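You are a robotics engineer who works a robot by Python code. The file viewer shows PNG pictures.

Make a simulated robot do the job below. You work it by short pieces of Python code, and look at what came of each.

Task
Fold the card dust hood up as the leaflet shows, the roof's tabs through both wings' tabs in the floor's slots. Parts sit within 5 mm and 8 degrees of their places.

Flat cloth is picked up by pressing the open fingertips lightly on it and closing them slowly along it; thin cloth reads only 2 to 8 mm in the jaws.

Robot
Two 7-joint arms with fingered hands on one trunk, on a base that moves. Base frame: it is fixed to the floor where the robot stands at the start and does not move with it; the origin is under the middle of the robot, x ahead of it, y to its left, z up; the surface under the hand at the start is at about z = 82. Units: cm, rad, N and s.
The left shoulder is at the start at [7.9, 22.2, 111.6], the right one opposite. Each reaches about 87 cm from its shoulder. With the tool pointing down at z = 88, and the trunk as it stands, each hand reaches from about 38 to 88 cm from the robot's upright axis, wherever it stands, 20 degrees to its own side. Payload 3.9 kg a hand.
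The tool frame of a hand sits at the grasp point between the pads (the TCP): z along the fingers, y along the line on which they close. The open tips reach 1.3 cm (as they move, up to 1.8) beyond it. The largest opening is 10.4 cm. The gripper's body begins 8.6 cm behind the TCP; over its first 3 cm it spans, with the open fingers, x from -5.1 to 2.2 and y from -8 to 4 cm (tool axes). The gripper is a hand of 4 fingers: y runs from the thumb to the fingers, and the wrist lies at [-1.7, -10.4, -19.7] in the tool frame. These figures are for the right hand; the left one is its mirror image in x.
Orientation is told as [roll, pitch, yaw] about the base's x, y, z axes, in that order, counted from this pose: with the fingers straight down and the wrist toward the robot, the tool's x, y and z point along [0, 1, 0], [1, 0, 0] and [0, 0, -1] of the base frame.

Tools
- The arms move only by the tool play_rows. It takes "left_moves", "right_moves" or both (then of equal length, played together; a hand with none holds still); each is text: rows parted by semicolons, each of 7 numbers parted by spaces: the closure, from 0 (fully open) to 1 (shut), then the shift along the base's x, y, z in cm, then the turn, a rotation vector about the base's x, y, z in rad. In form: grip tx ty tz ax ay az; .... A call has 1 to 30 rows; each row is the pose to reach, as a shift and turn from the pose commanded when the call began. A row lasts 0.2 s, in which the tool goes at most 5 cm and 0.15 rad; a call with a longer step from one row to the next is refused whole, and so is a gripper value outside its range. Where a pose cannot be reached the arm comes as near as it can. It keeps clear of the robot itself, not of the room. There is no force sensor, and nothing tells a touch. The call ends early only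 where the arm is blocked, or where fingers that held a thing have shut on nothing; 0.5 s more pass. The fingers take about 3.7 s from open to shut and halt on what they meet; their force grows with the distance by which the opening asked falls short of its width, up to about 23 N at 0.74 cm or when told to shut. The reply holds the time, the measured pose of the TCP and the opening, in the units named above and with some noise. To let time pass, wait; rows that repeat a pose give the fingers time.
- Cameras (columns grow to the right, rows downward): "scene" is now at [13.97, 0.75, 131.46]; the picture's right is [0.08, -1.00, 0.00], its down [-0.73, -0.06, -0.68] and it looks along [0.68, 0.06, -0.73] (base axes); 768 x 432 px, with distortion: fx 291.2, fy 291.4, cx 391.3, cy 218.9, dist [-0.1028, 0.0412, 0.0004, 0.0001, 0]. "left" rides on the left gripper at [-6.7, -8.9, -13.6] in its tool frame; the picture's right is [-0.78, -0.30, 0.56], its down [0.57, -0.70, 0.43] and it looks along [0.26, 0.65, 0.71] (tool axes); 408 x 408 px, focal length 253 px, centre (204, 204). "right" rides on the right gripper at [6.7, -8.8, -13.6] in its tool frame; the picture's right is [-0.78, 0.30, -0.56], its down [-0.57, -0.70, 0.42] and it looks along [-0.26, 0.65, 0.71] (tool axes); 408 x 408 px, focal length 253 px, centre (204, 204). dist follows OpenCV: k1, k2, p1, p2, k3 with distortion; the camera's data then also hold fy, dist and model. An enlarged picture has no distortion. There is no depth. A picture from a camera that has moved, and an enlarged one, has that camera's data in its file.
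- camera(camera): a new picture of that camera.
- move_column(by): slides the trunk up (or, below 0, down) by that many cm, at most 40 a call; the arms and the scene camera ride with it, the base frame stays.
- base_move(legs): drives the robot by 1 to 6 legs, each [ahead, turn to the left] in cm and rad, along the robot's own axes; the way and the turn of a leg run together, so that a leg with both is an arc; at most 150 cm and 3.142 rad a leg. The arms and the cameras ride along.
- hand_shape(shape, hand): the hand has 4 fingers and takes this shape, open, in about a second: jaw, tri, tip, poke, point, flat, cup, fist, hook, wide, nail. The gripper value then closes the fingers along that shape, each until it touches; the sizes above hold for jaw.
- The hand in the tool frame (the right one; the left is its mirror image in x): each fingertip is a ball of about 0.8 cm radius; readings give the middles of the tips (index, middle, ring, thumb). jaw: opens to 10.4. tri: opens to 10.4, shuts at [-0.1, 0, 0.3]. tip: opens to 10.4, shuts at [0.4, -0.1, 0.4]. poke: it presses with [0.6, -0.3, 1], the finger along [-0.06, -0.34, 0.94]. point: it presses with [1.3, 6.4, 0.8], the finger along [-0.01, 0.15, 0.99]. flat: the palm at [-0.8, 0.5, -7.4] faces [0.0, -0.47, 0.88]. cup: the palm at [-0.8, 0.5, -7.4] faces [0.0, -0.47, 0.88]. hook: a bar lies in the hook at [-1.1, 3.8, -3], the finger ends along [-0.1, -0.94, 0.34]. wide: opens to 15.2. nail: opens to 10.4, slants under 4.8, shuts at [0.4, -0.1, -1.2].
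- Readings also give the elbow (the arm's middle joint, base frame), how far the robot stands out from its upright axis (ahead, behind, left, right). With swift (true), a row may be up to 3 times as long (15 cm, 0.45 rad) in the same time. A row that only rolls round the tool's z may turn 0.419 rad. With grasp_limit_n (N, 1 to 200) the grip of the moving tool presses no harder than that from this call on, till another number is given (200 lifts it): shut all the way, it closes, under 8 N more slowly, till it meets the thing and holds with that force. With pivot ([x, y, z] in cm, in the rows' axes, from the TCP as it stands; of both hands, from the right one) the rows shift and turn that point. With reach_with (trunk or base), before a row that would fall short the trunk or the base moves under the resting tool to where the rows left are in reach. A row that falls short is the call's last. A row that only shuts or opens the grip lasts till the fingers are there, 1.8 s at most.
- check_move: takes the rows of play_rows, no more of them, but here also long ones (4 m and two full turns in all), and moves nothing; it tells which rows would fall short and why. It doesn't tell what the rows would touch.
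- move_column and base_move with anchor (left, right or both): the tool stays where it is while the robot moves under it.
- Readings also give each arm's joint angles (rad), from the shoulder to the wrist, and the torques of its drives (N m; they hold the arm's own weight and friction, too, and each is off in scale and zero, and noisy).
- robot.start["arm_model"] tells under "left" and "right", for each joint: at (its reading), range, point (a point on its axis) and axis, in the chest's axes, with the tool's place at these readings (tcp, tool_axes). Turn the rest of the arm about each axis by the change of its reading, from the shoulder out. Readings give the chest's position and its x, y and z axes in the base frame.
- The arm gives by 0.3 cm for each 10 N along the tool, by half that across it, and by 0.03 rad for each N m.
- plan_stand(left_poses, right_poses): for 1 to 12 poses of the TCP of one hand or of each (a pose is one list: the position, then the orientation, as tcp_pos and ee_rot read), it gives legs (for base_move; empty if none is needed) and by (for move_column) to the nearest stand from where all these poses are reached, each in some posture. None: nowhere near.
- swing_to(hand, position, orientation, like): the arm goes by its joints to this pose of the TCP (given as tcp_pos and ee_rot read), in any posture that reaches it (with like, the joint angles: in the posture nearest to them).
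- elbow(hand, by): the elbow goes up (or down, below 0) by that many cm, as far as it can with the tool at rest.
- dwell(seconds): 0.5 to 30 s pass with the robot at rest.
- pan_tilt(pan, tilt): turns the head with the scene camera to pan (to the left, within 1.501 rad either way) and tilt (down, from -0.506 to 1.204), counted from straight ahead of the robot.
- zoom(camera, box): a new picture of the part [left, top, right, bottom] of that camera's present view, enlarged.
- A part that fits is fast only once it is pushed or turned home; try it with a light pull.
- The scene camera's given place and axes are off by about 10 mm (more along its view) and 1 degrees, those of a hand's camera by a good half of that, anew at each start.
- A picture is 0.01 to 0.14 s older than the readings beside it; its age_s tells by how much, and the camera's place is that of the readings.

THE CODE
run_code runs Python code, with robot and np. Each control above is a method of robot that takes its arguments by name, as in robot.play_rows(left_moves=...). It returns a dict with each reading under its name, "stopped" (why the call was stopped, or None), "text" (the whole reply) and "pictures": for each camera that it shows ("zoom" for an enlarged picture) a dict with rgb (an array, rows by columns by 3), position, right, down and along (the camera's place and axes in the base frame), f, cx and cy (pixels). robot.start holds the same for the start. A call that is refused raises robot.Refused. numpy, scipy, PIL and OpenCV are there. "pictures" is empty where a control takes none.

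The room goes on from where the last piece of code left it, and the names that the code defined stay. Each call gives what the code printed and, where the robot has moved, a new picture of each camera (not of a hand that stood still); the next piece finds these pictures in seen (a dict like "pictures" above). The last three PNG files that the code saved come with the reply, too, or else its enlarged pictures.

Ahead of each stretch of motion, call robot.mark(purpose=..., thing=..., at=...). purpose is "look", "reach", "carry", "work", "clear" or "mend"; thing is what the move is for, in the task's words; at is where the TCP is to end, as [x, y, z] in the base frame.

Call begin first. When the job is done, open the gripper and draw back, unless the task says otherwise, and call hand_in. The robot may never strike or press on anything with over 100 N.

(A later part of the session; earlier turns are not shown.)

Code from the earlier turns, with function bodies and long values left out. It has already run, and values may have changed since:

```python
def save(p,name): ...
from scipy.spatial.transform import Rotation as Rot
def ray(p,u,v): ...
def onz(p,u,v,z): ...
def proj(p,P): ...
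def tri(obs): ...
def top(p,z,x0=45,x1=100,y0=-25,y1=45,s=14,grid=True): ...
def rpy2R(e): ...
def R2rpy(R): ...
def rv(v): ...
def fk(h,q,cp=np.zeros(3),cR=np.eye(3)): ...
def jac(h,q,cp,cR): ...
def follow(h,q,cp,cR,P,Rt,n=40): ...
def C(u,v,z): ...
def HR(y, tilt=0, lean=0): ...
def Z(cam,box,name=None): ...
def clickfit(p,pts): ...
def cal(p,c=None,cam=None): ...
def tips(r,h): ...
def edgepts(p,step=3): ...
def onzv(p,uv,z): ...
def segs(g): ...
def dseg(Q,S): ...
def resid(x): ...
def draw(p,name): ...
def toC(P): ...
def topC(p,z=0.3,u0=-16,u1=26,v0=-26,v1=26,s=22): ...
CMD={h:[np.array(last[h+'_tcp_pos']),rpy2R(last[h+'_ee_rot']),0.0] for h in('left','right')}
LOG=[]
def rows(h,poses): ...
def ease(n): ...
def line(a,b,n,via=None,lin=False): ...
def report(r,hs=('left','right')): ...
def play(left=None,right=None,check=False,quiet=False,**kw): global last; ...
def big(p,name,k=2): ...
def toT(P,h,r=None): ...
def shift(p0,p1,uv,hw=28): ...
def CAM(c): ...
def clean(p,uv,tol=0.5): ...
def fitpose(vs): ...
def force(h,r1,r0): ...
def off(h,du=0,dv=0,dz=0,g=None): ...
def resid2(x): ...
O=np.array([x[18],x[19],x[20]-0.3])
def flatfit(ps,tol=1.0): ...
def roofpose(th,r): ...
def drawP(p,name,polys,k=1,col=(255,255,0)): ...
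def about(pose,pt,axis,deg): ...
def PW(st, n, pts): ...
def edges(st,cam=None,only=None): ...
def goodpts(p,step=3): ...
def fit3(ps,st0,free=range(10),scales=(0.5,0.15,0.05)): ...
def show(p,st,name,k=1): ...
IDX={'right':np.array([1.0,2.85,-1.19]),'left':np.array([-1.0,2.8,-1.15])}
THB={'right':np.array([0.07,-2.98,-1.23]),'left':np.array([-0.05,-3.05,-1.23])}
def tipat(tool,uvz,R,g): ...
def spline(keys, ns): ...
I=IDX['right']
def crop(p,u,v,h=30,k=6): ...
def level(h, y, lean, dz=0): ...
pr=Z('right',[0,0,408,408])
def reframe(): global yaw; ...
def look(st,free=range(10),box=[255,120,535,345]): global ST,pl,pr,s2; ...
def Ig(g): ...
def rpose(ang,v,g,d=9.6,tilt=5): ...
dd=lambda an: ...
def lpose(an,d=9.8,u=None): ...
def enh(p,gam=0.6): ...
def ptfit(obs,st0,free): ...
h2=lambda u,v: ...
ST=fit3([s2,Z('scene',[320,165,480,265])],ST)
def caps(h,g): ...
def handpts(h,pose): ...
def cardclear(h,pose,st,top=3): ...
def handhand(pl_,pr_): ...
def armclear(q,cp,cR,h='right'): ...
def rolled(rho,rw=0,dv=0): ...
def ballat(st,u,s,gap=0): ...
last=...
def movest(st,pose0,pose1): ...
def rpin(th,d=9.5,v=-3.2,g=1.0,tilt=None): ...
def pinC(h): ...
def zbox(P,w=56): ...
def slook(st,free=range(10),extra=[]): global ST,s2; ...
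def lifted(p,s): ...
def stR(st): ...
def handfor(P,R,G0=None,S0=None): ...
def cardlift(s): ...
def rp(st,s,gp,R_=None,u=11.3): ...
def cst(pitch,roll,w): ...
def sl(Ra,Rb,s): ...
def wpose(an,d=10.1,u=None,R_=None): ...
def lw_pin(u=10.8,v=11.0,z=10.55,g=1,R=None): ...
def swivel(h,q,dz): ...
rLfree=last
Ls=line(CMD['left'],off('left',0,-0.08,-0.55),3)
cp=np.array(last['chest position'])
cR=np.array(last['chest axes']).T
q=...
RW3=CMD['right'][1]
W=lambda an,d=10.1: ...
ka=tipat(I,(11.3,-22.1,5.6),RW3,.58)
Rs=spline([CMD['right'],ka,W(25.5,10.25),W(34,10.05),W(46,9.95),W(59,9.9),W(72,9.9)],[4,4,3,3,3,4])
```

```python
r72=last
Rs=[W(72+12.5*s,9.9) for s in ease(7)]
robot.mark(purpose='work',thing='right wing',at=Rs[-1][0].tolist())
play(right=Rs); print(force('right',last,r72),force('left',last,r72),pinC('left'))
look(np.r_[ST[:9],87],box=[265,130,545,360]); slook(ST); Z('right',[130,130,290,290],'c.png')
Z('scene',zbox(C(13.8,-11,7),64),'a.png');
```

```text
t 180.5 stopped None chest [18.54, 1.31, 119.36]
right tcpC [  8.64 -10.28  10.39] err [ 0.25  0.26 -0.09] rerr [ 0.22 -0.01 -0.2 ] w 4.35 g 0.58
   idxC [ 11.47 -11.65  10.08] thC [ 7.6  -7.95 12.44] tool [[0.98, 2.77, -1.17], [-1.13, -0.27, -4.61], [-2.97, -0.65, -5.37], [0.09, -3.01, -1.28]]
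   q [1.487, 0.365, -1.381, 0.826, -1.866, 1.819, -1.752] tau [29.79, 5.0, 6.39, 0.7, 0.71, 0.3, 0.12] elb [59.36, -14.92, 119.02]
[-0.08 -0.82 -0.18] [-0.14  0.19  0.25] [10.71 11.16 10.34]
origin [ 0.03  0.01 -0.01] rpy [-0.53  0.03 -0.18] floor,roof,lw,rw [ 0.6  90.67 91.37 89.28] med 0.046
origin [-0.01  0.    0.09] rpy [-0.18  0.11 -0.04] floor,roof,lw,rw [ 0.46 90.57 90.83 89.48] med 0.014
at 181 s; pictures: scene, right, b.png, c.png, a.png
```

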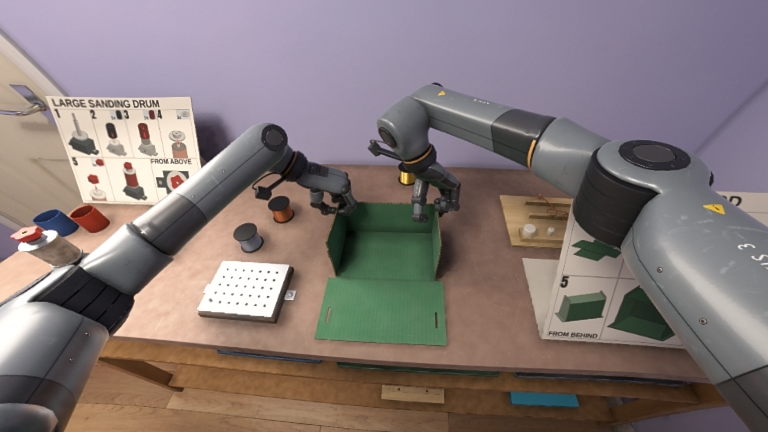

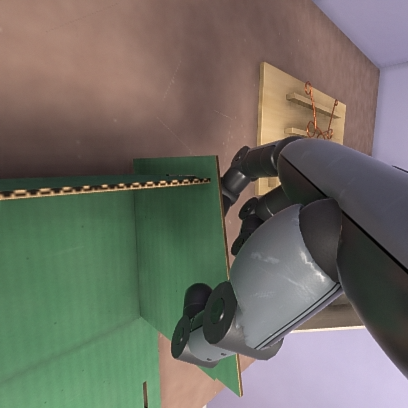

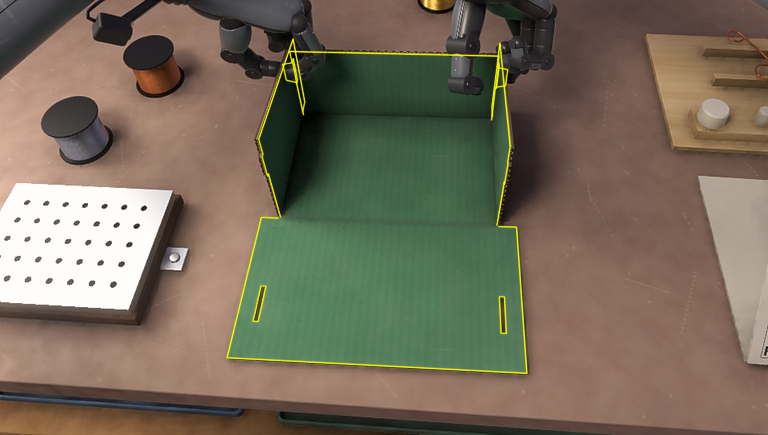

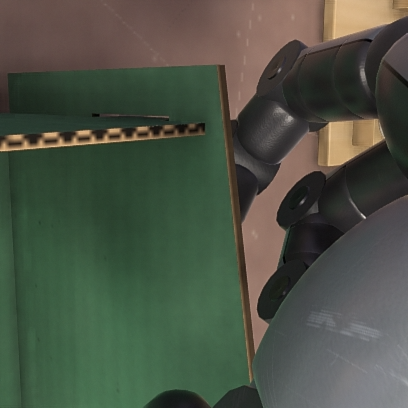

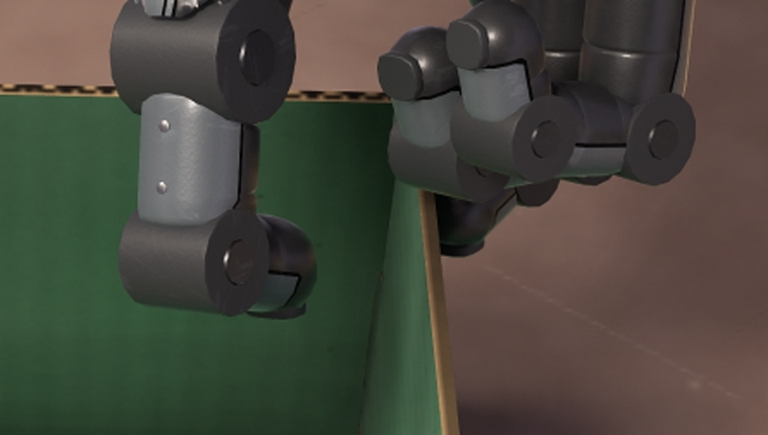

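```python
r85=last; L0=list(CMD['left']); R85=list(CMD['right'])
Rs=line(CMD['right'],off('right',0,1.25,0),5); Ls=line(CMD['left'],off('left',0,-0.55,0),5)
robot.mark(purpose='work',thing='right wing',at=Rs[-1][0].tolist())
play(Ls,Rs); print(force('right',last,r85),force('left',last,r85),pinC('left'))
slook(np.r_[ST[:9],91]); Z('right',[130,130,290,290],'c.png')
Z('scene',zbox(C(13.8,-11,7),64),'a.png');
```

```text
t 182.0 stopped None chest [18.52, 1.27, 119.37]
left tcpC [11.33 10.24  9.08] err [0.05 0.29 0.55] rerr [ 0.21 -0.23  0.55] w 0.0 g 1.0
   idxC [10.58 10.25 10.43] thC [11.09 11.66 10.23] tool [[-0.73, 0.03, -1.36], [1.01, -0.25, -5.71], [3.0, -0.43, -6.45], [0.0, -1.29, -1.32]]
   q [0.707, 0.906, -0.579, 1.583, 1.689, -1.213, -0.876] tau [14.42, -0.19, 5.29, 6.45, 1.75, 1.37, 0.3] elb [39.38, 46.1, 107.94]
right tcpC [ 8.63 -9.75 10.55] err [ 0.24 -0.45  0.07] rerr [-0.46 -0.32 -1.14] w 4.6 g 0.58
   idxC [ 11.7  -11.57   9.95] thC [ 7.62 -7.37 12.56] tool [[1.01, 3.33, -1.02], [-1.13, -0.27, -4.61], [-2.97, -0.65, -5.37], [0.09, -3.01, -1.28]]
   q [1.496, 0.333, -1.382, 0.789, -1.868, 1.831, -1.742] tau [29.49, -1.5, 9.15, 4.01, 3.89, -1.22, 0.02] elb [58.76, -14.05, 119.03]
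[-3.19 13.4  -2.57] [-1.33 -9.66  1.83] [10.83 10.96 10.33]
origin [ 0.11 -0.12  0.03] rpy [-0.01  0.17  0.45] floor,roof,lw,rw [ 0.37 90.5  90.86 90.58] med 0.015
at 182 s; pictures: scene, right, b.png, c.png, a.png
```

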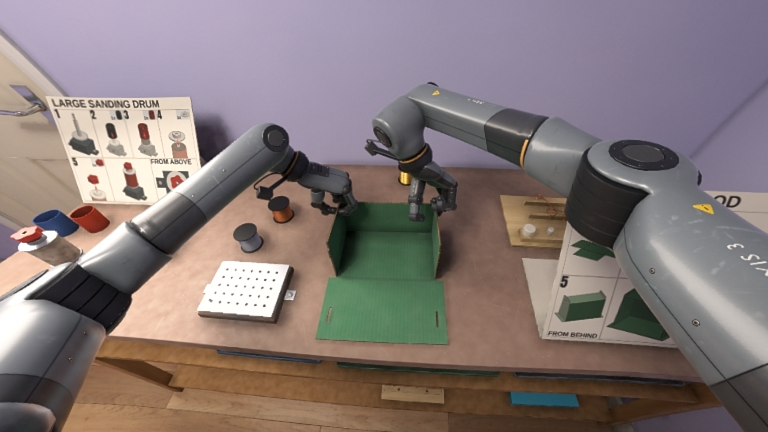

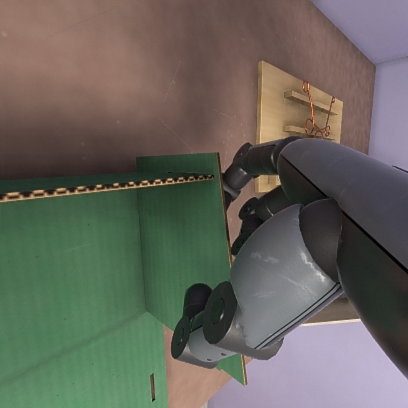

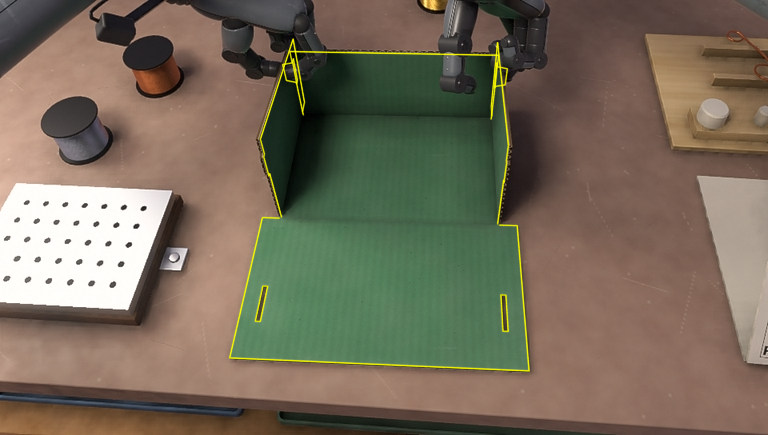

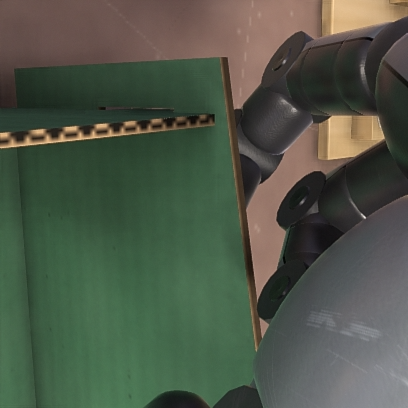

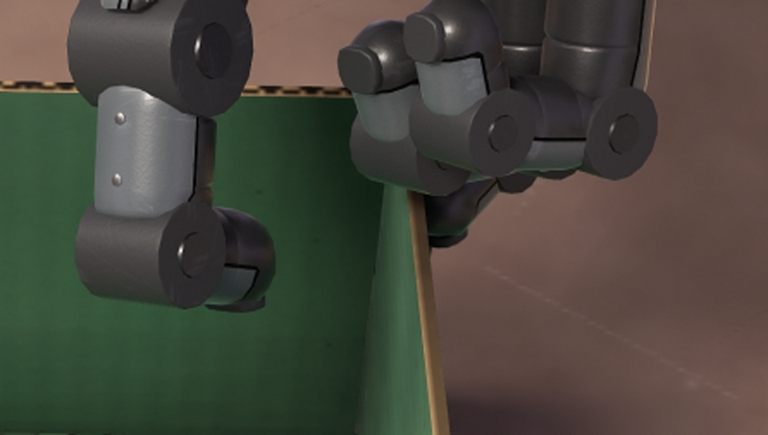

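```python
Rs=line(CMD['right'],off('right',0,-2.2,0),7); Ls=line(CMD['left'],off('left',0,0.45,0),4)
robot.mark(purpose='clear',thing='right wing',at=Rs[-1][0].tolist())
play(Ls,Rs); print(force('right',last,r85),force('left',last,r85),pinC('left'))
slook(ST); Z('right',[130,130,290,290],'c.png')
Z('scene',zbox(C(13.8,-11,7),64),'a.png');
```

```text
t 183.7 stopped None chest [18.46, 1.24, 119.33]
left tcpC [11.44 10.52  9.12] err [0.16 0.11 0.59] rerr [-0.03 -0.25  0.08] w 0.0 g 1.0
   idxC [10.7  10.54 10.47] thC [11.26 11.89 10.28] tool [[-0.73, 0.03, -1.36], [1.01, -0.25, -5.71], [3.0, -0.43, -6.45], [0.04, -1.23, -1.32]]
   q [0.707, 0.904, -0.578, 1.58, 1.695, -1.216, -0.885] tau [12.61, 4.75, 5.31, 3.41, 0.12, 0.31, 0.12] elb [39.38, 46.1, 107.94]
right tcpC [  8.41 -11.48  10.37] err [ 0.02  0.01 -0.11] rerr [ 0.18  0.03 -0.12] w 4.29 g 0.58
   idxC [ 11.42 -12.87  10.13] thC [ 7.38 -9.15 12.42] tool [[1.04, 2.87, -1.32], [-1.13, -0.27, -4.61], [-2.97, -0.65, -5.37], [0.09, -3.01, -1.28]]
   q [1.468, 0.403, -1.354, 0.871, -1.89, 1.831, -1.752] tau [28.25, 4.7, 6.98, 0.74, 0.48, 0.5, 0.11] elb [59.03, -16.26, 119.15]
[-0.68 -0.59 -1.18] [-1.87 -0.44  1.13] [10.98 11.22 10.37]
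origin [-0.19  0.25  0.02] rpy [ 0.04  0.17 -1.12] floor,roof,lw,rw [ 0.39 90.45 90.78 90.62] med 0.014
at 184 s; pictures: scene, right, b.png, c.png, a.png
```

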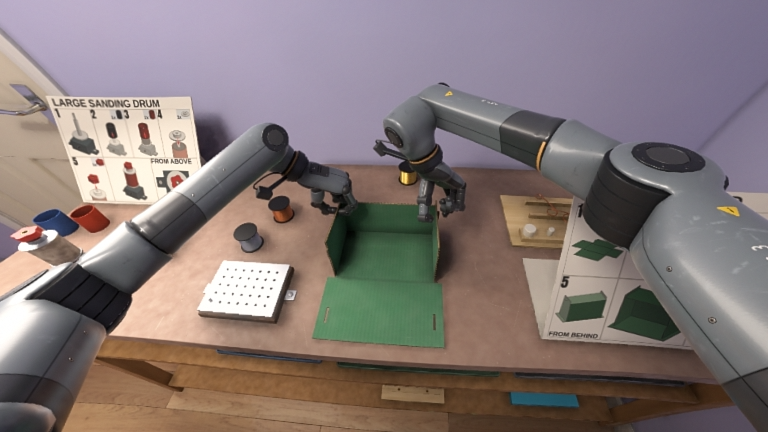

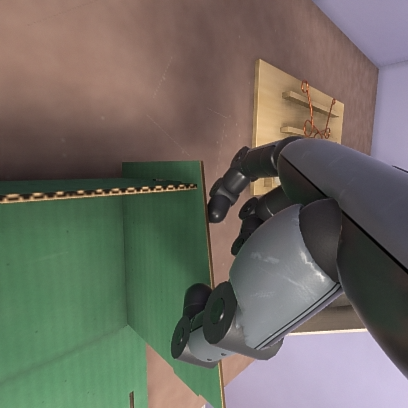

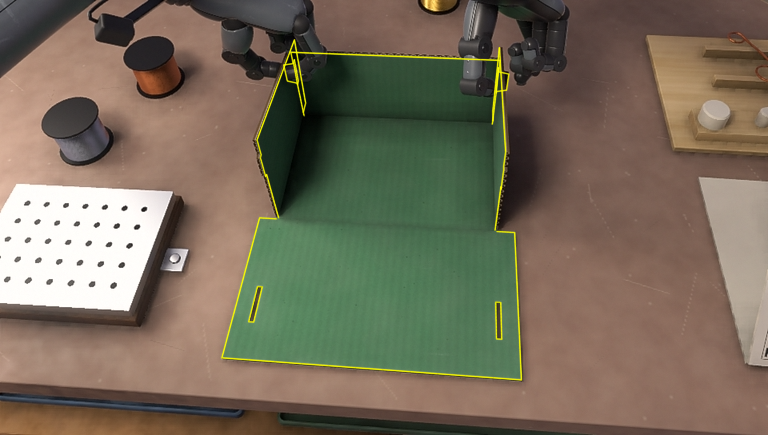

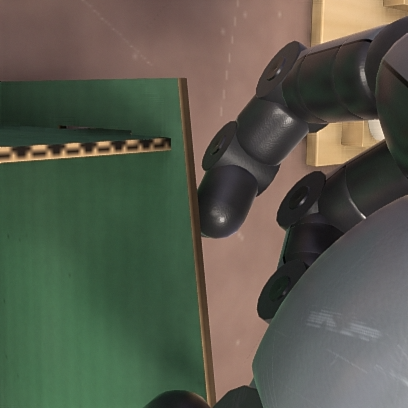

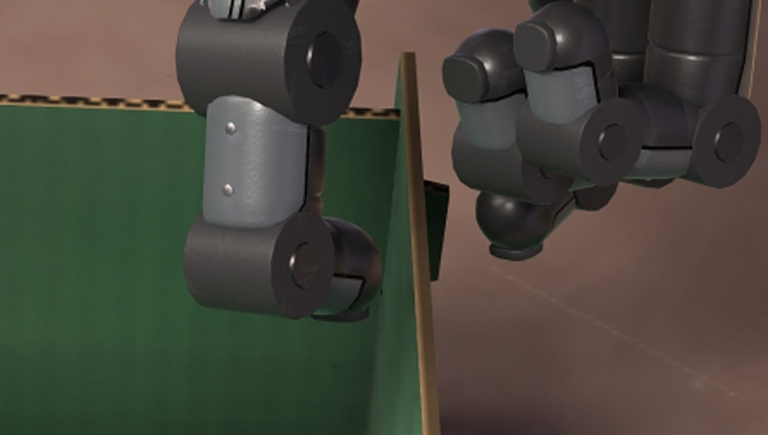

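```python
ST[2]=O[2]+.05; ST[3:5]=0; ST[6]=0; reframe(); print(ST)
cp=np.array(last['chest position']);cR=np.array(last['chest axes']).T
def boxst(st,th):
    s=st.copy(); D=rv(rv([0,0,np.radians(st[5])])@np.array([0,-1,0])*np.radians(th)); c=PW(st,'back',[(-.2,0,.16)])[0]
    s[:3]=c+D@(st[:3]-c); s[4]=st[4]-th; s[6]=st[6]+th; return s
print(toC(PW(boxst(ST,90),'floor',[(-14.2,0,0)])),toC(PW(boxst(ST,90),'lw',[(-.31,20,.16)])))
for r,c in LOG:
    if r['time_s'] in (19.4,21.8,48.0,51.1): print(r['time_s'],c['left'][2],r['left_fingertips'],toC(tips(r,'left')).round(2).tolist())
back=9
cp2=cp-back*cR[:,0]
ql=follow('left',last['left_joint angles'],cp2,cR,CMD['left'][0],CMD['left'][1])[0]
for th in (0,20,40,60,75,90):
    p=about(CMD['left'],(-.2,0,.2),(0,-1,0),th); ql,e,pts=follow('left',ql,cp2,cR,p[0],p[1]); print(th,toC(p[0]).round(1),ql.round(2),round(e,2),pts[3].round(0),'minz',min((round(float(toC(P)[:,2].min()-r),1),n) for n,P,r in handpts('left',p)))
pend=p
for y,lean in ((45,0),(45,15),(60,10),(60,20),(75,20)):
  for sg in (1,-1):
    R_=level('right',y,sg*lean); ph=tipat((IDX['right']+THB['right'])/2,(-11.3,-2.5,1.4),R_,.58)
    q,e,pts=follow('right',last['right_joint angles'],cp2,cR,ph[0],ph[1])
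    print(y,sg*lean,'wrist',toC(pts[5]).round(0),q.round(2),round(e,2),pts[3].round(0),armclear(q,cp2,cR),[c for c in cardclear('right',ph,boxst(ST,90),30) if c[2]!='floor'][:1],[c for c in cardclear('right',ph,ST,5)],handhand(pend,ph))
```

```text
[66.24 14.11 81.77  0.    0.    7.58  0.   90.45 90.78 90.62]
[[-14.2    0.     0.05]] [[-9.2  10.88  0.1 ]]
19.4 0.0 [[-1.27, 5.85, 0.24], [1.13, -0.34, -4.59], [2.95, -0.65, -5.4], [0.04, -6.1, 0.14]] [[9.57, -4.11, 1.32], [10.88, 2.46, 6.07], [12.61, 3.07, 6.89], [8.9, 7.89, 1.25]]
21.8 0.0 [[-1.23, 5.43, 0.42], [1.13, -0.34, -4.59], [2.95, -0.65, -5.4], [-0.08, -5.98, 0.23]] [[9.5, -3.77, 1.12], [10.87, 2.4, 6.01], [12.61, 3.02, 6.82], [8.81, 7.68, 1.07]]
48.0 0.545 [[-1.02, 2.97, -1.16], [1.07, -0.35, -4.6], [2.98, -0.68, -5.35], [0.04, -3.1, -1.28]] [[10.33, -0.72, 1.31], [10.35, 2.91, 5.05], [11.7, 3.5, 6.52], [10.57, 5.44, 1.42]]
51.1 0.545 [[-1.02, 2.97, -1.16], [1.07, -0.35, -4.6], [2.98, -0.68, -5.35], [-0.03, -3.18, -1.3]] [[10.28, -0.7, 1.53], [10.32, 2.9, 5.3], [11.68, 3.48, 6.77], [10.46, 5.53, 1.66]]
0 [11.3 10.4  8.5] [ 1.01  0.64 -0.63  0.95  1.69 -1.32 -1.14] 0.0 [ 39.  38. 111.] minz (8.7, 'tTtD')
20 [ 7.7 10.4 11.9] [ 0.69  0.9  -0.54  1.63  1.57 -1.01 -1.04] 0.0 [ 30.  45. 108.] minz (11.9, 'tTtD')
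40 [ 3.2 10.4 14. ] [ 0.36  1.05 -0.43  2.04  1.35 -0.68 -1.05] 0.0 [ 21.  48. 106.] minz (13.6, 'iDiT')
60 [-1.7 10.4 14.3] [-0.01  1.05 -0.35  2.26  1.04 -0.34 -1.17] 0.0 [ 13.  48. 104.] minz (11.0, 'KK')
75 [-5.3 10.4 13.4] [-0.21  1.05 -0.39  2.31  0.92 -0.02 -1.39] 0.0 [  8.  47. 104.] minz (6.1, 'KK')
90 [-8.5 10.4 11.7] [-0.27  1.1  -0.57  2.24  0.77  0.39 -1.55] 0.0 [  7.  47. 105.] minz (0.6, 'KK')
45 0 wrist [-17. -11.  20.] [ 1.21  0.81 -1.5   1.8  -2.25  0.71 -2.41] 0.0 [ 48. -31. 115.] [18.4, 13.4, 17.1, 19.7] [(-0.8, 'PF', 'roof')] [(0.1, 'tTtD', 'floor'), (0.26, 'iDiT', 'floor'), (0.46, 'tDtM', 'floor'), (0.77, 'iPiD', 'floor'), (1.79, 'mMmP', 'floor')] (6.3, 'iMiP', 'iMiP')
45 0 wrist [-17. -11.  20.] [ 1.21  0.81 -1.5   1.8  -2.25  0.71 -2.41] 0.0 [ 48. -31. 115.] [18.4, 13.4, 17.1, 19.7] [(-0.8, 'PF', 'roof')] [(0.1, 'tTtD', 'floor'), (0.26, 'iDiT', 'floor'), (0.46, 'tDtM', 'floor'), (0.77, 'iPiD', 'floor'), (1.79, 'mMmP', 'floor')] (6.3, 'iMiP', 'iMiP')
45 15 wrist [-13. -14.  19.] [ 1.01  0.83 -1.34  1.65 -1.8   0.62 -2.86] 0.0 [ 46. -33. 111.] [18.7, 8.3, 10.2, 15.3] [(-3.46, 'FW', 'rw')] [(0.1, 'tTtD', 'floor'), (0.26, 'iDiT', 'floor'), (0.45, 'tDtM', 'floor'), (0.69, 'iPiD', 'floor'), (1.04, 'rMrP', 'floor')] (7.7, 'iMiP', 'iMiP')
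45 -15 wrist [-21.  -9.  19.] [ 1.37  0.72 -1.63  1.9  -2.56  0.92 -2.13] 0.0 [ 49. -27. 118.] [17.8, 17.0, 23.8, 22.8] [(0.74, 'PF', 'roof')] [(0.1, 'tTtD', 'floor'), (0.26, 'iDiT', 'floor'), (0.43, 'tDtM', 'floor'), (0.81, 'iPiD', 'floor'), (2.32, 'mMmP', 'floor')] (5.1, 'iMiP', 'iMiP')
60 10 wrist [-11. -14.  19.] [ 1.04  0.8  -1.37  1.58 -1.61  0.64 -3.  ] 8.45 [ 46. -32. 111.] [18.2, 7.6, 9.9, 15.1] [(-4.42, 'FW', 'rw')] [(0.1, 'tTtD', 'floor'), (0.26, 'iDiT', 'floor'), (0.46, 'tDtM', 'floor'), (0.72, 'iPiD', 'floor'), (1.37, 'mMmP', 'floor')] (6.5, 'iMiP', 'iMiP')
60 -10 wrist [-18. -12.  20.] [ 1.29  0.81 -1.58  1.81 -2.28  0.62 -2.61] 0.0 [ 48. -30. 117.] [18.7, 14.0, 17.8, 19.9] [(-0.18, 'PF', 'roof')] [(0.1, 'tTtD', 'floor'), (0.26, 'iDiT', 'floor'), (0.44, 'tDtM', 'floor'), (0.8, 'iPiD', 'floor'), (2.16, 'mMmP', 'floor')] (5.3, 'iMiP', 'iMiP')
60 20 wrist [ -8. -15.  19.] [ 0.85  0.7  -1.13  1.44 -1.51  0.85 -3.  ] 14.24 [ 44. -31. 106.] [17.7, 5.2, 7.8, 12.8] [(-4.5, 'FW', 'roof')] [(0.1, 'tTtD', 'floor'), (0.26, 'iDiT', 'floor'), (0.45, 'tDtM', 'floor'), (0.61, 'rMrP', 'floor'), (0.66, 'iPiD', 'floor')] (7.3, 'iMiP', 'iMiP')
60 -20 wrist [-21. -11.  19.] [ 1.38  0.76 -1.67  1.91 -2.59  0.74 -2.34] 0.0 [ 49. -28. 119.] [18.5, 16.8, 22.1, 21.6] [(1.22, 'PF', 'roof')] [(0.1, 'tTtD', 'floor'), (0.26, 'iDiT', 'floor'), (0.4, 'tDtM', 'floor'), (0.81, 'iPiD', 'floor'), (2.43, 'mPmD', 'floor')] (4.7, 'iMiP', 'mMP')
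75 20 wrist [ -4. -14.  18.] [ 0.81  0.54 -0.97  1.24 -1.52  1.12 -3.  ] 24.43 [ 44. -28. 104.] [16.2, 4.7, 9.1, 13.2] [(-4.5, 'FW', 'roof')] [(0.1, 'tTtD', 'floor'), (0.26, 'iDiT', 'floor'), (0.45, 'tDtM', 'floor'), (0.61, 'rMrP', 'floor'), (0.66, 'iPiD', 'floor')] (6.4, 'iMiP', 'iMiP')
75 -20 wrist [-18. -13.  19.] [ 1.4   0.81 -1.71  1.84 -2.38  0.46 -2.73] 0.0 [ 49. -29. 120.] [19.4, 14.7, 18.0, 19.2] [(0.72, 'FW', 'rw')] [(0.1, 'tTtD', 'floor'), (0.26, 'iDiT', 'floor'), (0.4, 'tDtM', 'floor'), (0.81, 'iPiD', 'floor'), (2.43, 'mPmD', 'floor')] (4.5, 'iMiP', 'mMP')
at 184 s; pictures: none, as the robot has not moved
```

```python
print('cam',[toC(P)[0].round(1) for n,P,r in handpts('left',pend) if n=='KK'])
sc=cal(CAM('scene'))
for px in ((200,343),(380,362)):
    o,d=ray(sc,*px); print('edge',toC(o+d*(O[2]-o[2])/d[2]))
Rs=line(CMD['right'],off('right',-1.0,0.3,5.0),6); Ls=line(CMD['left'],off('left',0.05,0.0,0.45),4)
robot.mark(purpose='clear',thing='right wing',at=Rs[-1][0].tolist())
play(Ls,Rs,quiet=True)
robot.mark(purpose='reach',thing='floor of the hood',at=(Rs[-1][0]-9*cR[:,0]).tolist())
rb0=last
r=robot.base_move(legs=[[-9,0]],anchor='left'); print(r['text'][:1500]); last=r
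print(np.array(r['left_tcp_pos'])-rb0['left_tcp_pos'],np.array(r['right_tcp_pos'])-rb0['right_tcp_pos'])
```

```text
cam [array([-21.7,  20.2,   2.8])]
edge [-17.33  35.36  -0.  ]
edge [-17.5   -0.96   0.  ]
time_s: 188.5
left_tcp_pos: [76.22, 25.7, 90.75]
left_ee_rot: [0.0, -0.124, -1.266]
left_width: 0.0
left_shape: nail
left_fingertips: [[-0.62, 0.18, -1.31], [1.01, -0.25, -5.71], [3.0, -0.43, -6.45], [0.04, -1.23, -1.32]]
left_joint angles: [1.005, 0.648, -0.618, 0.972, 1.682, -1.325, -1.127]
left_joint torques: [16.97, 6.38, 5.18, 3.43, -0.18, 0.15, 0.22]
left_elbow: [39.11, 37.75, 110.72]
right_tcp_pos: [66.98, 2.86, 97.2]
right_ee_rot: [-0.441, 0.333, -0.754]
right_width: 4.31
right_shape: nail
right_fingertips: [[1.04, 2.87, -1.32], [-1.13, -0.27, -4.61], [-2.97, -0.65, -5.37], [0.09, -3.01, -1.28]]
right_joint angles: [1.569, 0.463, -1.41, 0.953, -1.768, 1.874, -1.717]
right_joint torques: [28.05, 5.37, 7.39, 0.05, 0.58, 0.42, 0.24]
right_elbow: [50.61, -18.35, 122.28]
trunk travel left (down, up): [-64.8, 29.2]
robot x, y, heading: [9.88, -0.12, 0.126]
stands out: [74.2, 23.5, 41.3, 30.6]
chest position: [9.82, 0.04, 119.57]
chest axes: [[0.9919, 0.1268, 0.0003], [-0.1268, 0.9919, 0.0001], [-0.0003, -0.0001, 1.0]]
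head pan, tilt: [0.082, 0.824]
[ 0.   -0.34 -0.12] [-8.63 -1.21 -0.09]
at 189 s; pictures: scene, right
```

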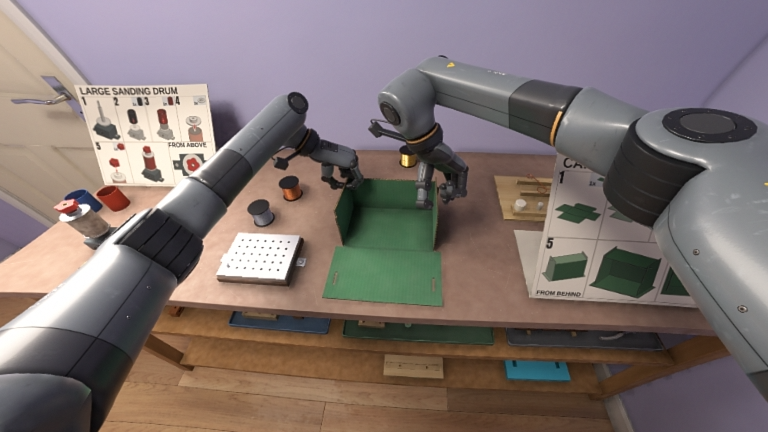

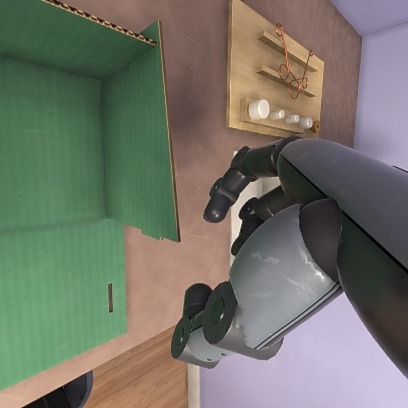

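```python
import re,json
def sync(h):
    ft=np.array(last[h+'_fingertips']); Ps=[]
    rs=np.random.RandomState(0)
    for k in range(10):
        d=(np.ones(3)*k/100-0.045)
        t=robot.check_move(**{h+'_moves':'%.4f %.4f %.4f %.4f 0 0 0'%(CMD[h][2],*d)})['text']
        m=re.search(h+r' fingertips at the last pose.*?: (\[\[.*?\]\])',t); Ps.append(np.array(json.loads(m.group(1)))-d)
    P=np.mean(Ps,0); R=Rot.align_vectors(P-P.mean(0),ft-ft.mean(0))[0].as_matrix()
    print(h,'rot vs CMD',np.degrees(Rot.from_matrix(R@CMD[h][1].T).as_rotvec()),'vs meas',np.degrees(Rot.from_matrix(R@rpy2R(last[h+'_ee_rot']).T).as_rotvec()))
    return P.mean(0)-R@ft.mean(0),R
for h in ('left','right'):
    p,R=sync(h); print(toC(p),toC(CMD[h][0]),toC(last[h+'_tcp_pos'])); CMD[h]=[p,R,CMD[h][2]]
LOG.append(({k:v for k,v in last.items() if k!='pictures'},{h:list(CMD[h]) for h in CMD}))
report(last); print(pinC('left'))
look(ST,box=[275,150,505,320]); S3=ST.copy(); slook(ST)
```

```text
left rot vs CMD [-1.19  0.07 -1.97] vs meas [-1.09  0.11 -1.74]
[11.29 10.21  9.14] [11.33 10.39  8.98] [11.42 10.17  9.03]
right rot vs CMD [ 0.04  0.82 -1.11] vs meas [-0.1   1.   -0.83]
[ -1.   -11.21  15.47] [  7.81 -11.27  15.48] [ -0.75 -11.25  15.48]
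t 188.5 stopped None chest [9.82, 0.04, 119.57]
left tcpC [11.42 10.17  9.03] err [ 0.13 -0.04 -0.11] rerr [ 1.09 -0.11  1.74] w 0.0 g 1.0
   idxC [10.81 10.05 10.35] thC [11.22 11.54 10.19] tool [[-0.62, 0.18, -1.31], [1.01, -0.25, -5.71], [3.0, -0.43, -6.45], [0.04, -1.23, -1.32]]
   q [1.005, 0.648, -0.618, 0.972, 1.682, -1.325, -1.127] tau [16.97, 6.38, 5.18, 3.43, -0.18, 0.15, 0.22] elb [39.11, 37.75, 110.72]
right tcpC [ -0.75 -11.25  15.48] err [ 0.25 -0.04  0.  ] rerr [ 0.1  -1.    0.83] w 4.31 g 0.58
   idxC [  2.28 -12.59  15.25] thC [-1.83 -8.94 17.52] tool [[1.04, 2.87, -1.32], [-1.13, -0.27, -4.61], [-2.97, -0.65, -5.37], [0.09, -3.01, -1.28]]
   q [1.569, 0.463, -1.41, 0.953, -1.768, 1.874, -1.717] tau [28.05, 5.37, 7.39, 0.05, 0.58, 0.42, 0.24] elb [50.61, -18.35, 122.28]
[11.01 10.79 10.27]
origin [ 0.04 -0.23  0.32] rpy [-0.13  0.3  -0.74] floor,roof,lw,rw [-1.57 92.64 89.63 92.34] med 0.04
origin [-0.   -0.22  0.02] rpy [ 0.01  0.54 -0.74] floor,roof,lw,rw [-0.13 90.2  90.14 90.47] med 0.018
at 189 s; pictures: scene, a.png, c.png, b.png
```

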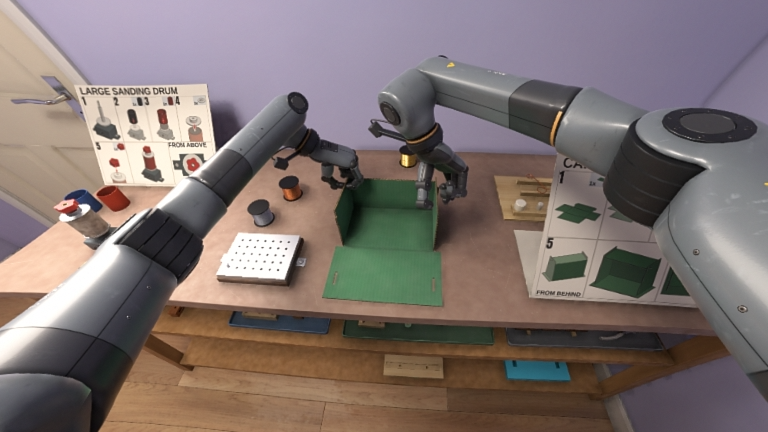

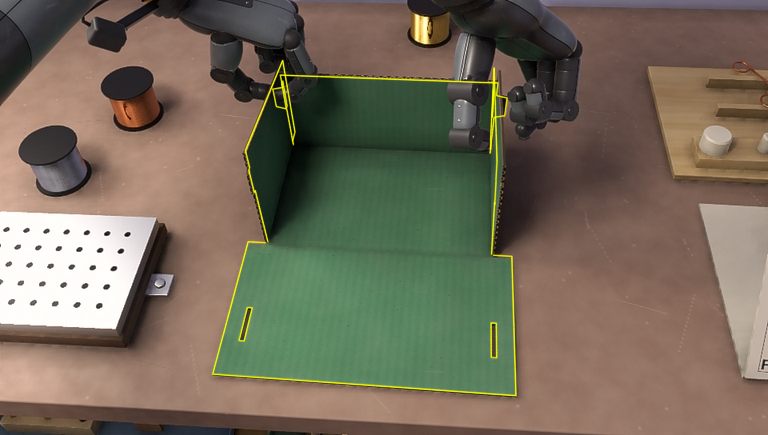

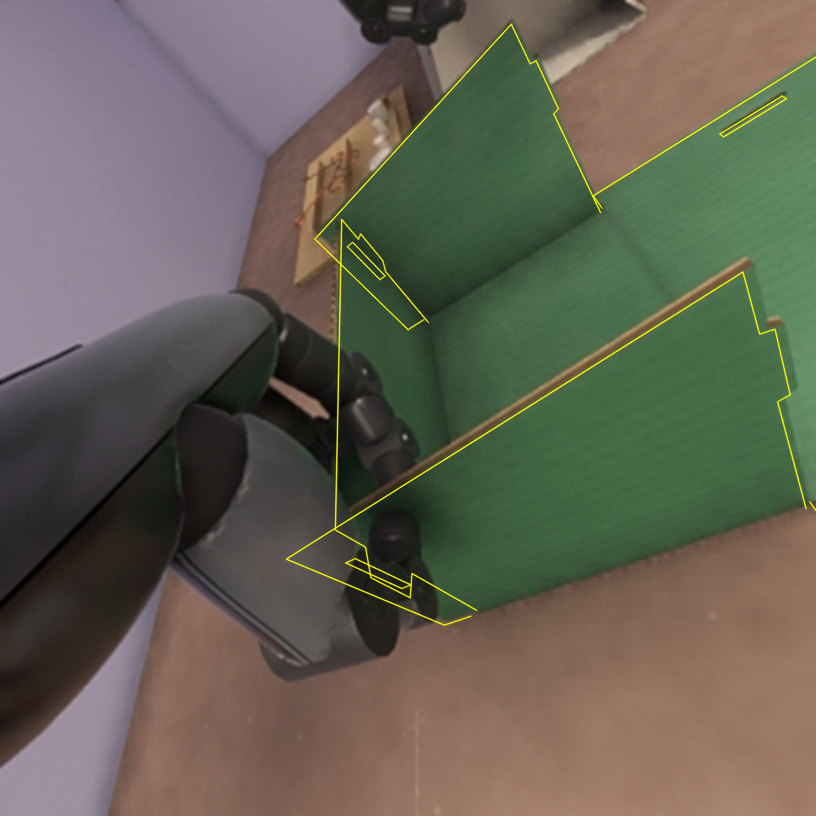

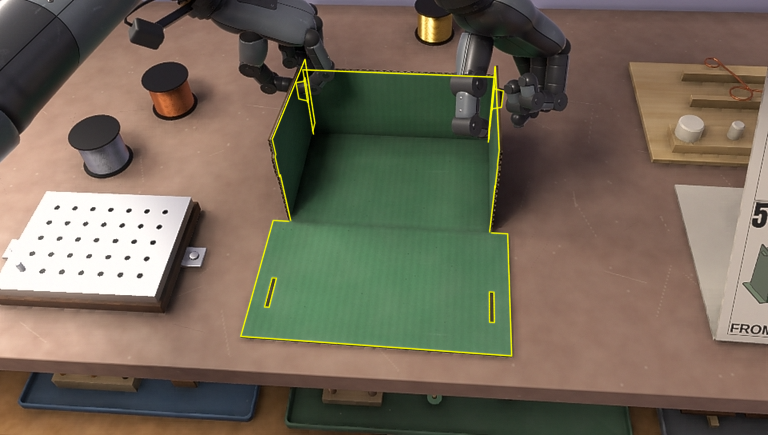

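```python
for h in ('left','right'): CMD[h]=[np.array(last[h+'_tcp_pos']),rpy2R(last[h+'_ee_rot']),CMD[h][2]]
LOG[-1]=(LOG[-1][0],{h:list(CMD[h]) for h in CMD})
ST[2]=O[2]+.05; ST[3:5]=0; ST[6]=0; reframe(); print(ST,pinC('left'))
cp=np.array(last['chest position']);cR=np.array(last['chest axes']).T
pend=about(CMD['left'],(-.2,0,.2),(0,-1,0),90)
MR=(IDX['right']+THB['right'])/2
for y,lean in ((55,-25),(60,-28),(65,-30),(70,-32),(75,-35),(65,-35)):
    R_=level('right',y,lean); ph=tipat(THB['right'],(-12.9,-5.2,1.4),R_,.58)
    q,e,pts=follow('right',last['right_joint angles'],cp,cR,ph[0],ph[1])
    print(y,lean,'idx',toC(ph[0]+R_@IDX['right']),'wrist',toC(pts[5]).round(0),q.round(2),round(e,2),pts[3].round(0),[c for c in cardclear('right',ph,boxst(ST,90),40) if c[2]!='floor'][:2],[c for c in cardclear('right',ph,ST,4)],handhand(pend,ph),[toC(P)[0].round(1) for n,P,r in handpts('right',ph) if n=='KK'])
```

```text
[66.27 13.89 81.77  0.    0.    6.83  0.   90.2  90.14 90.47] [10.88 11.16 10.27]
55 -25 idx [-10.41   0.15   1.4 ] wrist [-23.  -9.  18.] [ 1.49  0.66 -1.78  1.96 -2.73  0.93 -2.07] 0.0 [ 50. -25. 121.] [(2.32, 'PF', 'roof'), (2.94, 'tDtM', 'rw')] [(0.1, 'tTtD', 'floor'), (0.26, 'iDiT', 'floor'), (0.38, 'tDtM', 'floor'), (0.8, 'iPiD', 'floor')] (4.6, 'iMiP', 'mMP') [array([-26.7,  -4.7,   9.9])]
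60 -28 idx [-10.91   0.36   1.4 ] wrist [-23. -10.  18.] [ 1.51  0.66 -1.81  1.99 -2.79  0.9  -2.1 ] 0.0 [ 50. -25. 121.] [(2.81, 'tDtM', 'rw'), (2.96, 'PF', 'roof')] [(0.1, 'tTtD', 'floor'), (0.26, 'iDiT', 'floor'), (0.37, 'tDtM', 'floor'), (0.8, 'iPiD', 'floor')] (4.3, 'iMiP', 'mMP') [array([-27.1,  -5.9,   9.2])]
65 -30 idx [-11.42   0.52   1.4 ] wrist [-23. -11.  18.] [ 1.52  0.68 -1.83  2.01 -2.85  0.85 -2.13] 0.0 [ 50. -25. 122.] [(2.68, 'tDtM', 'rw'), (2.83, 'tTtD', 'rw')] [(0.1, 'tTtD', 'floor'), (0.26, 'iDiT', 'floor'), (0.36, 'tDtM', 'floor'), (0.8, 'iPiD', 'floor')] (4.2, 'iMiP', 'mMP') [array([-27.3,  -7.1,   8.7])]
70 -32 idx [-11.95   0.63   1.4 ] wrist [-24. -11.  17.] [ 1.52  0.7  -1.84  2.03 -2.86  0.81 -2.16] 1.86 [ 50. -26. 122.] [(2.57, 'tDtM', 'rw'), (2.72, 'tTtD', 'rw')] [(0.1, 'tTtD', 'floor'), (0.26, 'iDiT', 'floor'), (0.34, 'tDtM', 'floor'), (0.79, 'iPiD', 'floor')] (4.2, 'iMiP', 'mMP') [array([-27.3,  -8.4,   8.2])]
75 -35 idx [-12.5    0.69   1.4 ] wrist [-25. -12.  17.] [ 1.49  0.72 -1.84  2.06 -2.86  0.77 -2.22] 4.9 [ 50. -26. 122.] [(2.48, 'tDtM', 'rw'), (2.63, 'tTtD', 'rw')] [(0.1, 'tTtD', 'floor'), (0.26, 'iDiT', 'floor'), (0.33, 'tDtM', 'floor'), (0.78, 'iPiD', 'floor')] (4.4, 'iMiP', 'mMP') [array([-27.3,  -9.7,   7.5])]
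65 -35 idx [-11.48   0.53   1.4 ] wrist [-25. -10.  17.] [ 1.57  0.62 -1.9   2.04 -2.86  0.95 -2.04] 2.97 [ 50. -23. 122.] [(2.69, 'tDtM', 'rw'), (2.84, 'tTtD', 'rw')] [(0.1, 'tTtD', 'floor'), (0.26, 'iDiT', 'floor'), (0.33, 'tDtM', 'floor'), (0.78, 'iPiD', 'floor')] (4.1, 'iMiP', 'mMP') [array([-27.8,  -7.1,   7.5])]
at 189 s; pictures: none, as the robot has not moved
```

```python
RH=level('right',56,-25)
hold=lambda z: tipat(THB['right'],(-12.8,-5.2,z),RH,.58)
r0=CMD['right']; mid=[C(-7.5,-5.5,12.0),sl(r0[1],RH,0.55),.58]
Rs=spline([r0,mid,hold(3.6),hold(0.45)],[10,11,6])
prev=r0; q=last['right_joint angles']
for p in Rs:
    q,e,pts=follow('right',q,cp,cR,p[0],p[1],5)
    print(np.linalg.norm(Rot.from_matrix(p[1]@prev[1].T).as_rotvec()).round(3),cardclear('right',p,ST,1),handhand(CMD['left'],p),min(armclear(q,cp,cR)),round(e,1)); prev=p
play(right=Rs,check=True)
for th in range(0,91,15): print(th,handhand(about(CMD['left'],(-.2,0,.2),(0,-1,0),th),hold(1.4)),[c for c in cardclear('right',hold(1.4),boxst(ST,th),60) if c[2]!='floor'][:1])
```

```text
0.021 [(2.06, 'iDiT', 'rw')] (10.9, 'PF', 'KK') 15.4 0.0
0.059 [(1.74, 'iDiT', 'rw')] (11.0, 'PF', 'KK') 15.8 0.0
0.09 [(1.42, 'iDiT', 'rw')] (11.6, 'PF', 'KK') 16.3 0.0
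0.113 [(1.29, 'iDiT', 'rw')] (12.8, 'PF', 'KK') 17.0 0.0
0.13 [(1.55, 'iPiD', 'rw')] (13.3, 'KK', 'KK') 17.7 0.0
0.139 [(2.41, 'iPiD', 'rw')] (14.2, 'KK', 'KK') 18.5 0.0
0.14 [(3.51, 'mMmP', 'rw')] (14.2, 'iMiP', 'iMiP') 19.1 0.0
0.135 [(4.19, 'rMrP', 'rw')] (13.8, 'iMiP', 'iMiP') 19.7 0.0
0.122 [(4.7, 'rMrP', 'rw')] (13.8, 'iMiP', 'iMiP') 20.1 0.0
0.102 [(5.18, 'rMrP', 'rw')] (13.9, 'iMiP', 'iMiP') 20.3 0.0
0.094 [(5.63, 'rMrP', 'rw')] (14.1, 'iMiP', 'iMiP') 20.4 0.0
0.101 [(6.16, 'rMrP', 'rw')] (14.5, 'iMiP', 'iMiP') 20.4 0.0
0.105 [(6.79, 'rMrP', 'rw')] (15.1, 'iMiP', 'iMiP') 20.4 0.0
0.105 [(7.51, 'rMrP', 'rw')] (15.7, 'iMiP', 'iMiP') 20.3 0.0
0.101 [(7.68, 'iDiT', 'floor')] (16.5, 'iMiP', 'iMiP') 20.2 0.0
0.095 [(6.73, 'iDiT', 'floor')] (17.4, 'iMiP', 'iMiP') 20.1 0.0
0.085 [(5.76, 'tTtD', 'floor')] (18.1, 'iMiP', 'rMrP') 19.9 0.0
0.072 [(4.76, 'tTtD', 'floor')] (18.4, 'iMiP', 'rMrP') 19.7 0.0
0.055 [(3.84, 'tTtD', 'floor')] (18.7, 'iMiP', 'rMrP') 19.4 0.0
0.036 [(3.01, 'tTtD', 'floor')] (19.0, 'iMiP', 'rMrP') 19.2 0.0
0.013 [(2.3, 'tTtD', 'floor')] (19.2, 'iMiP', 'rMrP') 18.9 0.0
0.0 [(1.63, 'tTtD', 'floor')] (19.4, 'iMiP', 'rMrP') 18.6 0.0
0.0 [(0.92, 'tTtD', 'floor')] (19.6, 'iPiD', 'rMrP') 18.3 0.0
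0.0 [(0.25, 'tTtD', 'floor')] (19.8, 'iPiD', 'rMrP') 18.0 0.0
0.0 [(-0.31, 'tTtD', 'floor')] (19.9, 'iPiD', 'rMrP') 17.8 0.0
0.0 [(-0.7, 'tTtD', 'floor')] (20.1, 'iPiD', 'rMrP') 17.7 0.0
0.0 [(-0.85, 'tTtD', 'floor')] (20.1, 'iPiD', 'rMrP') 17.6 0.0
every row is in reach
right fingertips at the last pose, as now bent (base frame): [[55.7, 12.8, 82.2], [54.7, 9.5, 85.9], [55.7, 8.5, 87.4], [54.0, 7.2, 82.2]]
0 (19.8, 'iPiD', 'rMrP') [(8.11, 'rMrP', 'back')]
15 (17.8, 'iMiP', 'rMrP') [(8.08, 'rMrP', 'back')]
30 (14.9, 'iMiP', 'rMrP') [(8.06, 'rMrP', 'back')]
45 (11.8, 'iMiP', 'mMP') [(6.68, 'PF', 'rw')]
60 (8.7, 'iMiP', 'mMP') [(4.78, 'tMtB', 'rw')]
75 (6.0, 'iMiP', 'mMP') [(3.37, 'tDtM', 'rw')]
90 (4.6, 'iMiP', 'mMP') [(2.27, 'PF', 'roof')]
at 189 s; pictures: scene
```

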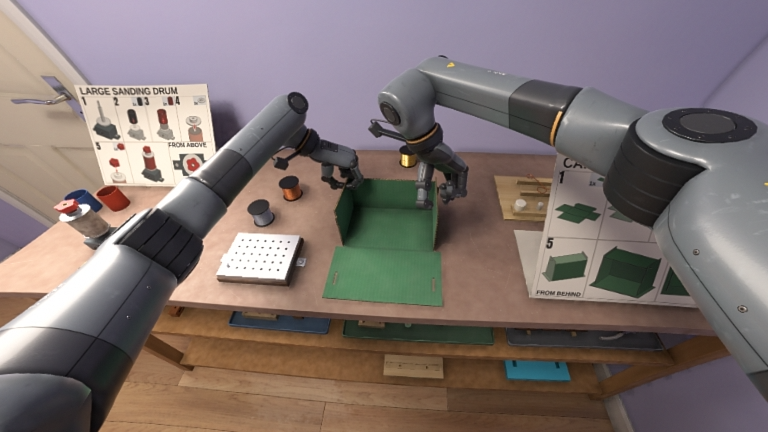

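```python
mid=[C(-7.0,-4.8,13.0),sl(r0[1],RH,0.5),.58]
Rs=spline([r0,mid,hold(3.8),hold(0.5)],[10,12,6])
print(min(cardclear('right',p,ST,1)[0] for p in Rs[:12]))
robot.mark(purpose='reach',thing='floor of the hood',at=Rs[-1][0].tolist())
play(right=Rs)
report(last,('left',)); print(pinC('left'))
look(ST,box=[275,150,505,320]); S3=ST.copy()
```

```text
(1.56, 'iDiT', 'rw')
t 194.5 stopped None chest [9.71, 0.1, 119.66]
right tcpC [-10.69  -3.04   0.44] err [-0.   -0.12  0.8 ] rerr [ 0.21  0.   -0.4 ] w 4.38 g 0.58
   idxC [-10.47   0.03   1.38] thC [-12.78  -5.43   1.5 ] tool [[1.02, 2.77, -1.28], [-1.13, -0.27, -4.61], [-2.97, -0.65, -5.37], [-0.11, -3.05, -1.38]]
   q [1.442, 0.684, -1.738, 1.963, -2.735, 0.922, -2.131] tau [10.61, 1.74, 1.8, 1.84, 1.76, -0.19, 0.14] elb [49.87, -25.62, 119.67]
t 194.5 stopped None chest [9.71, 0.1, 119.66]
left tcpC [11.29 10.52  9.22] err [ 0.01 -0.02  0.19] rerr [ 0.03 -0.11  0.01] w 0.0 g 1.0
   idxC [10.7  10.36 10.42] thC [11.09 11.68 10.41] tool [[-0.61, 0.2, -1.19], [1.01, -0.25, -5.71], [3.0, -0.43, -6.45], [0.02, -1.02, -1.33]]
   q [1.007, 0.644, -0.616, 0.965, 1.682, -1.325, -1.131] tau [18.72, 6.36, 6.35, 4.46, 0.33, -0.07, 0.22] elb [38.81, 37.97, 110.74]
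[10.9  11.02 10.42]
origin [ 0.02 -0.15  0.08] rpy [-0.51 -0.01 -0.52] floor,roof,lw,rw [-0.74 91.09 90.   90.19] med 0.044
at 195 s; pictures: scene, right, a.png, b.png, c.png
```

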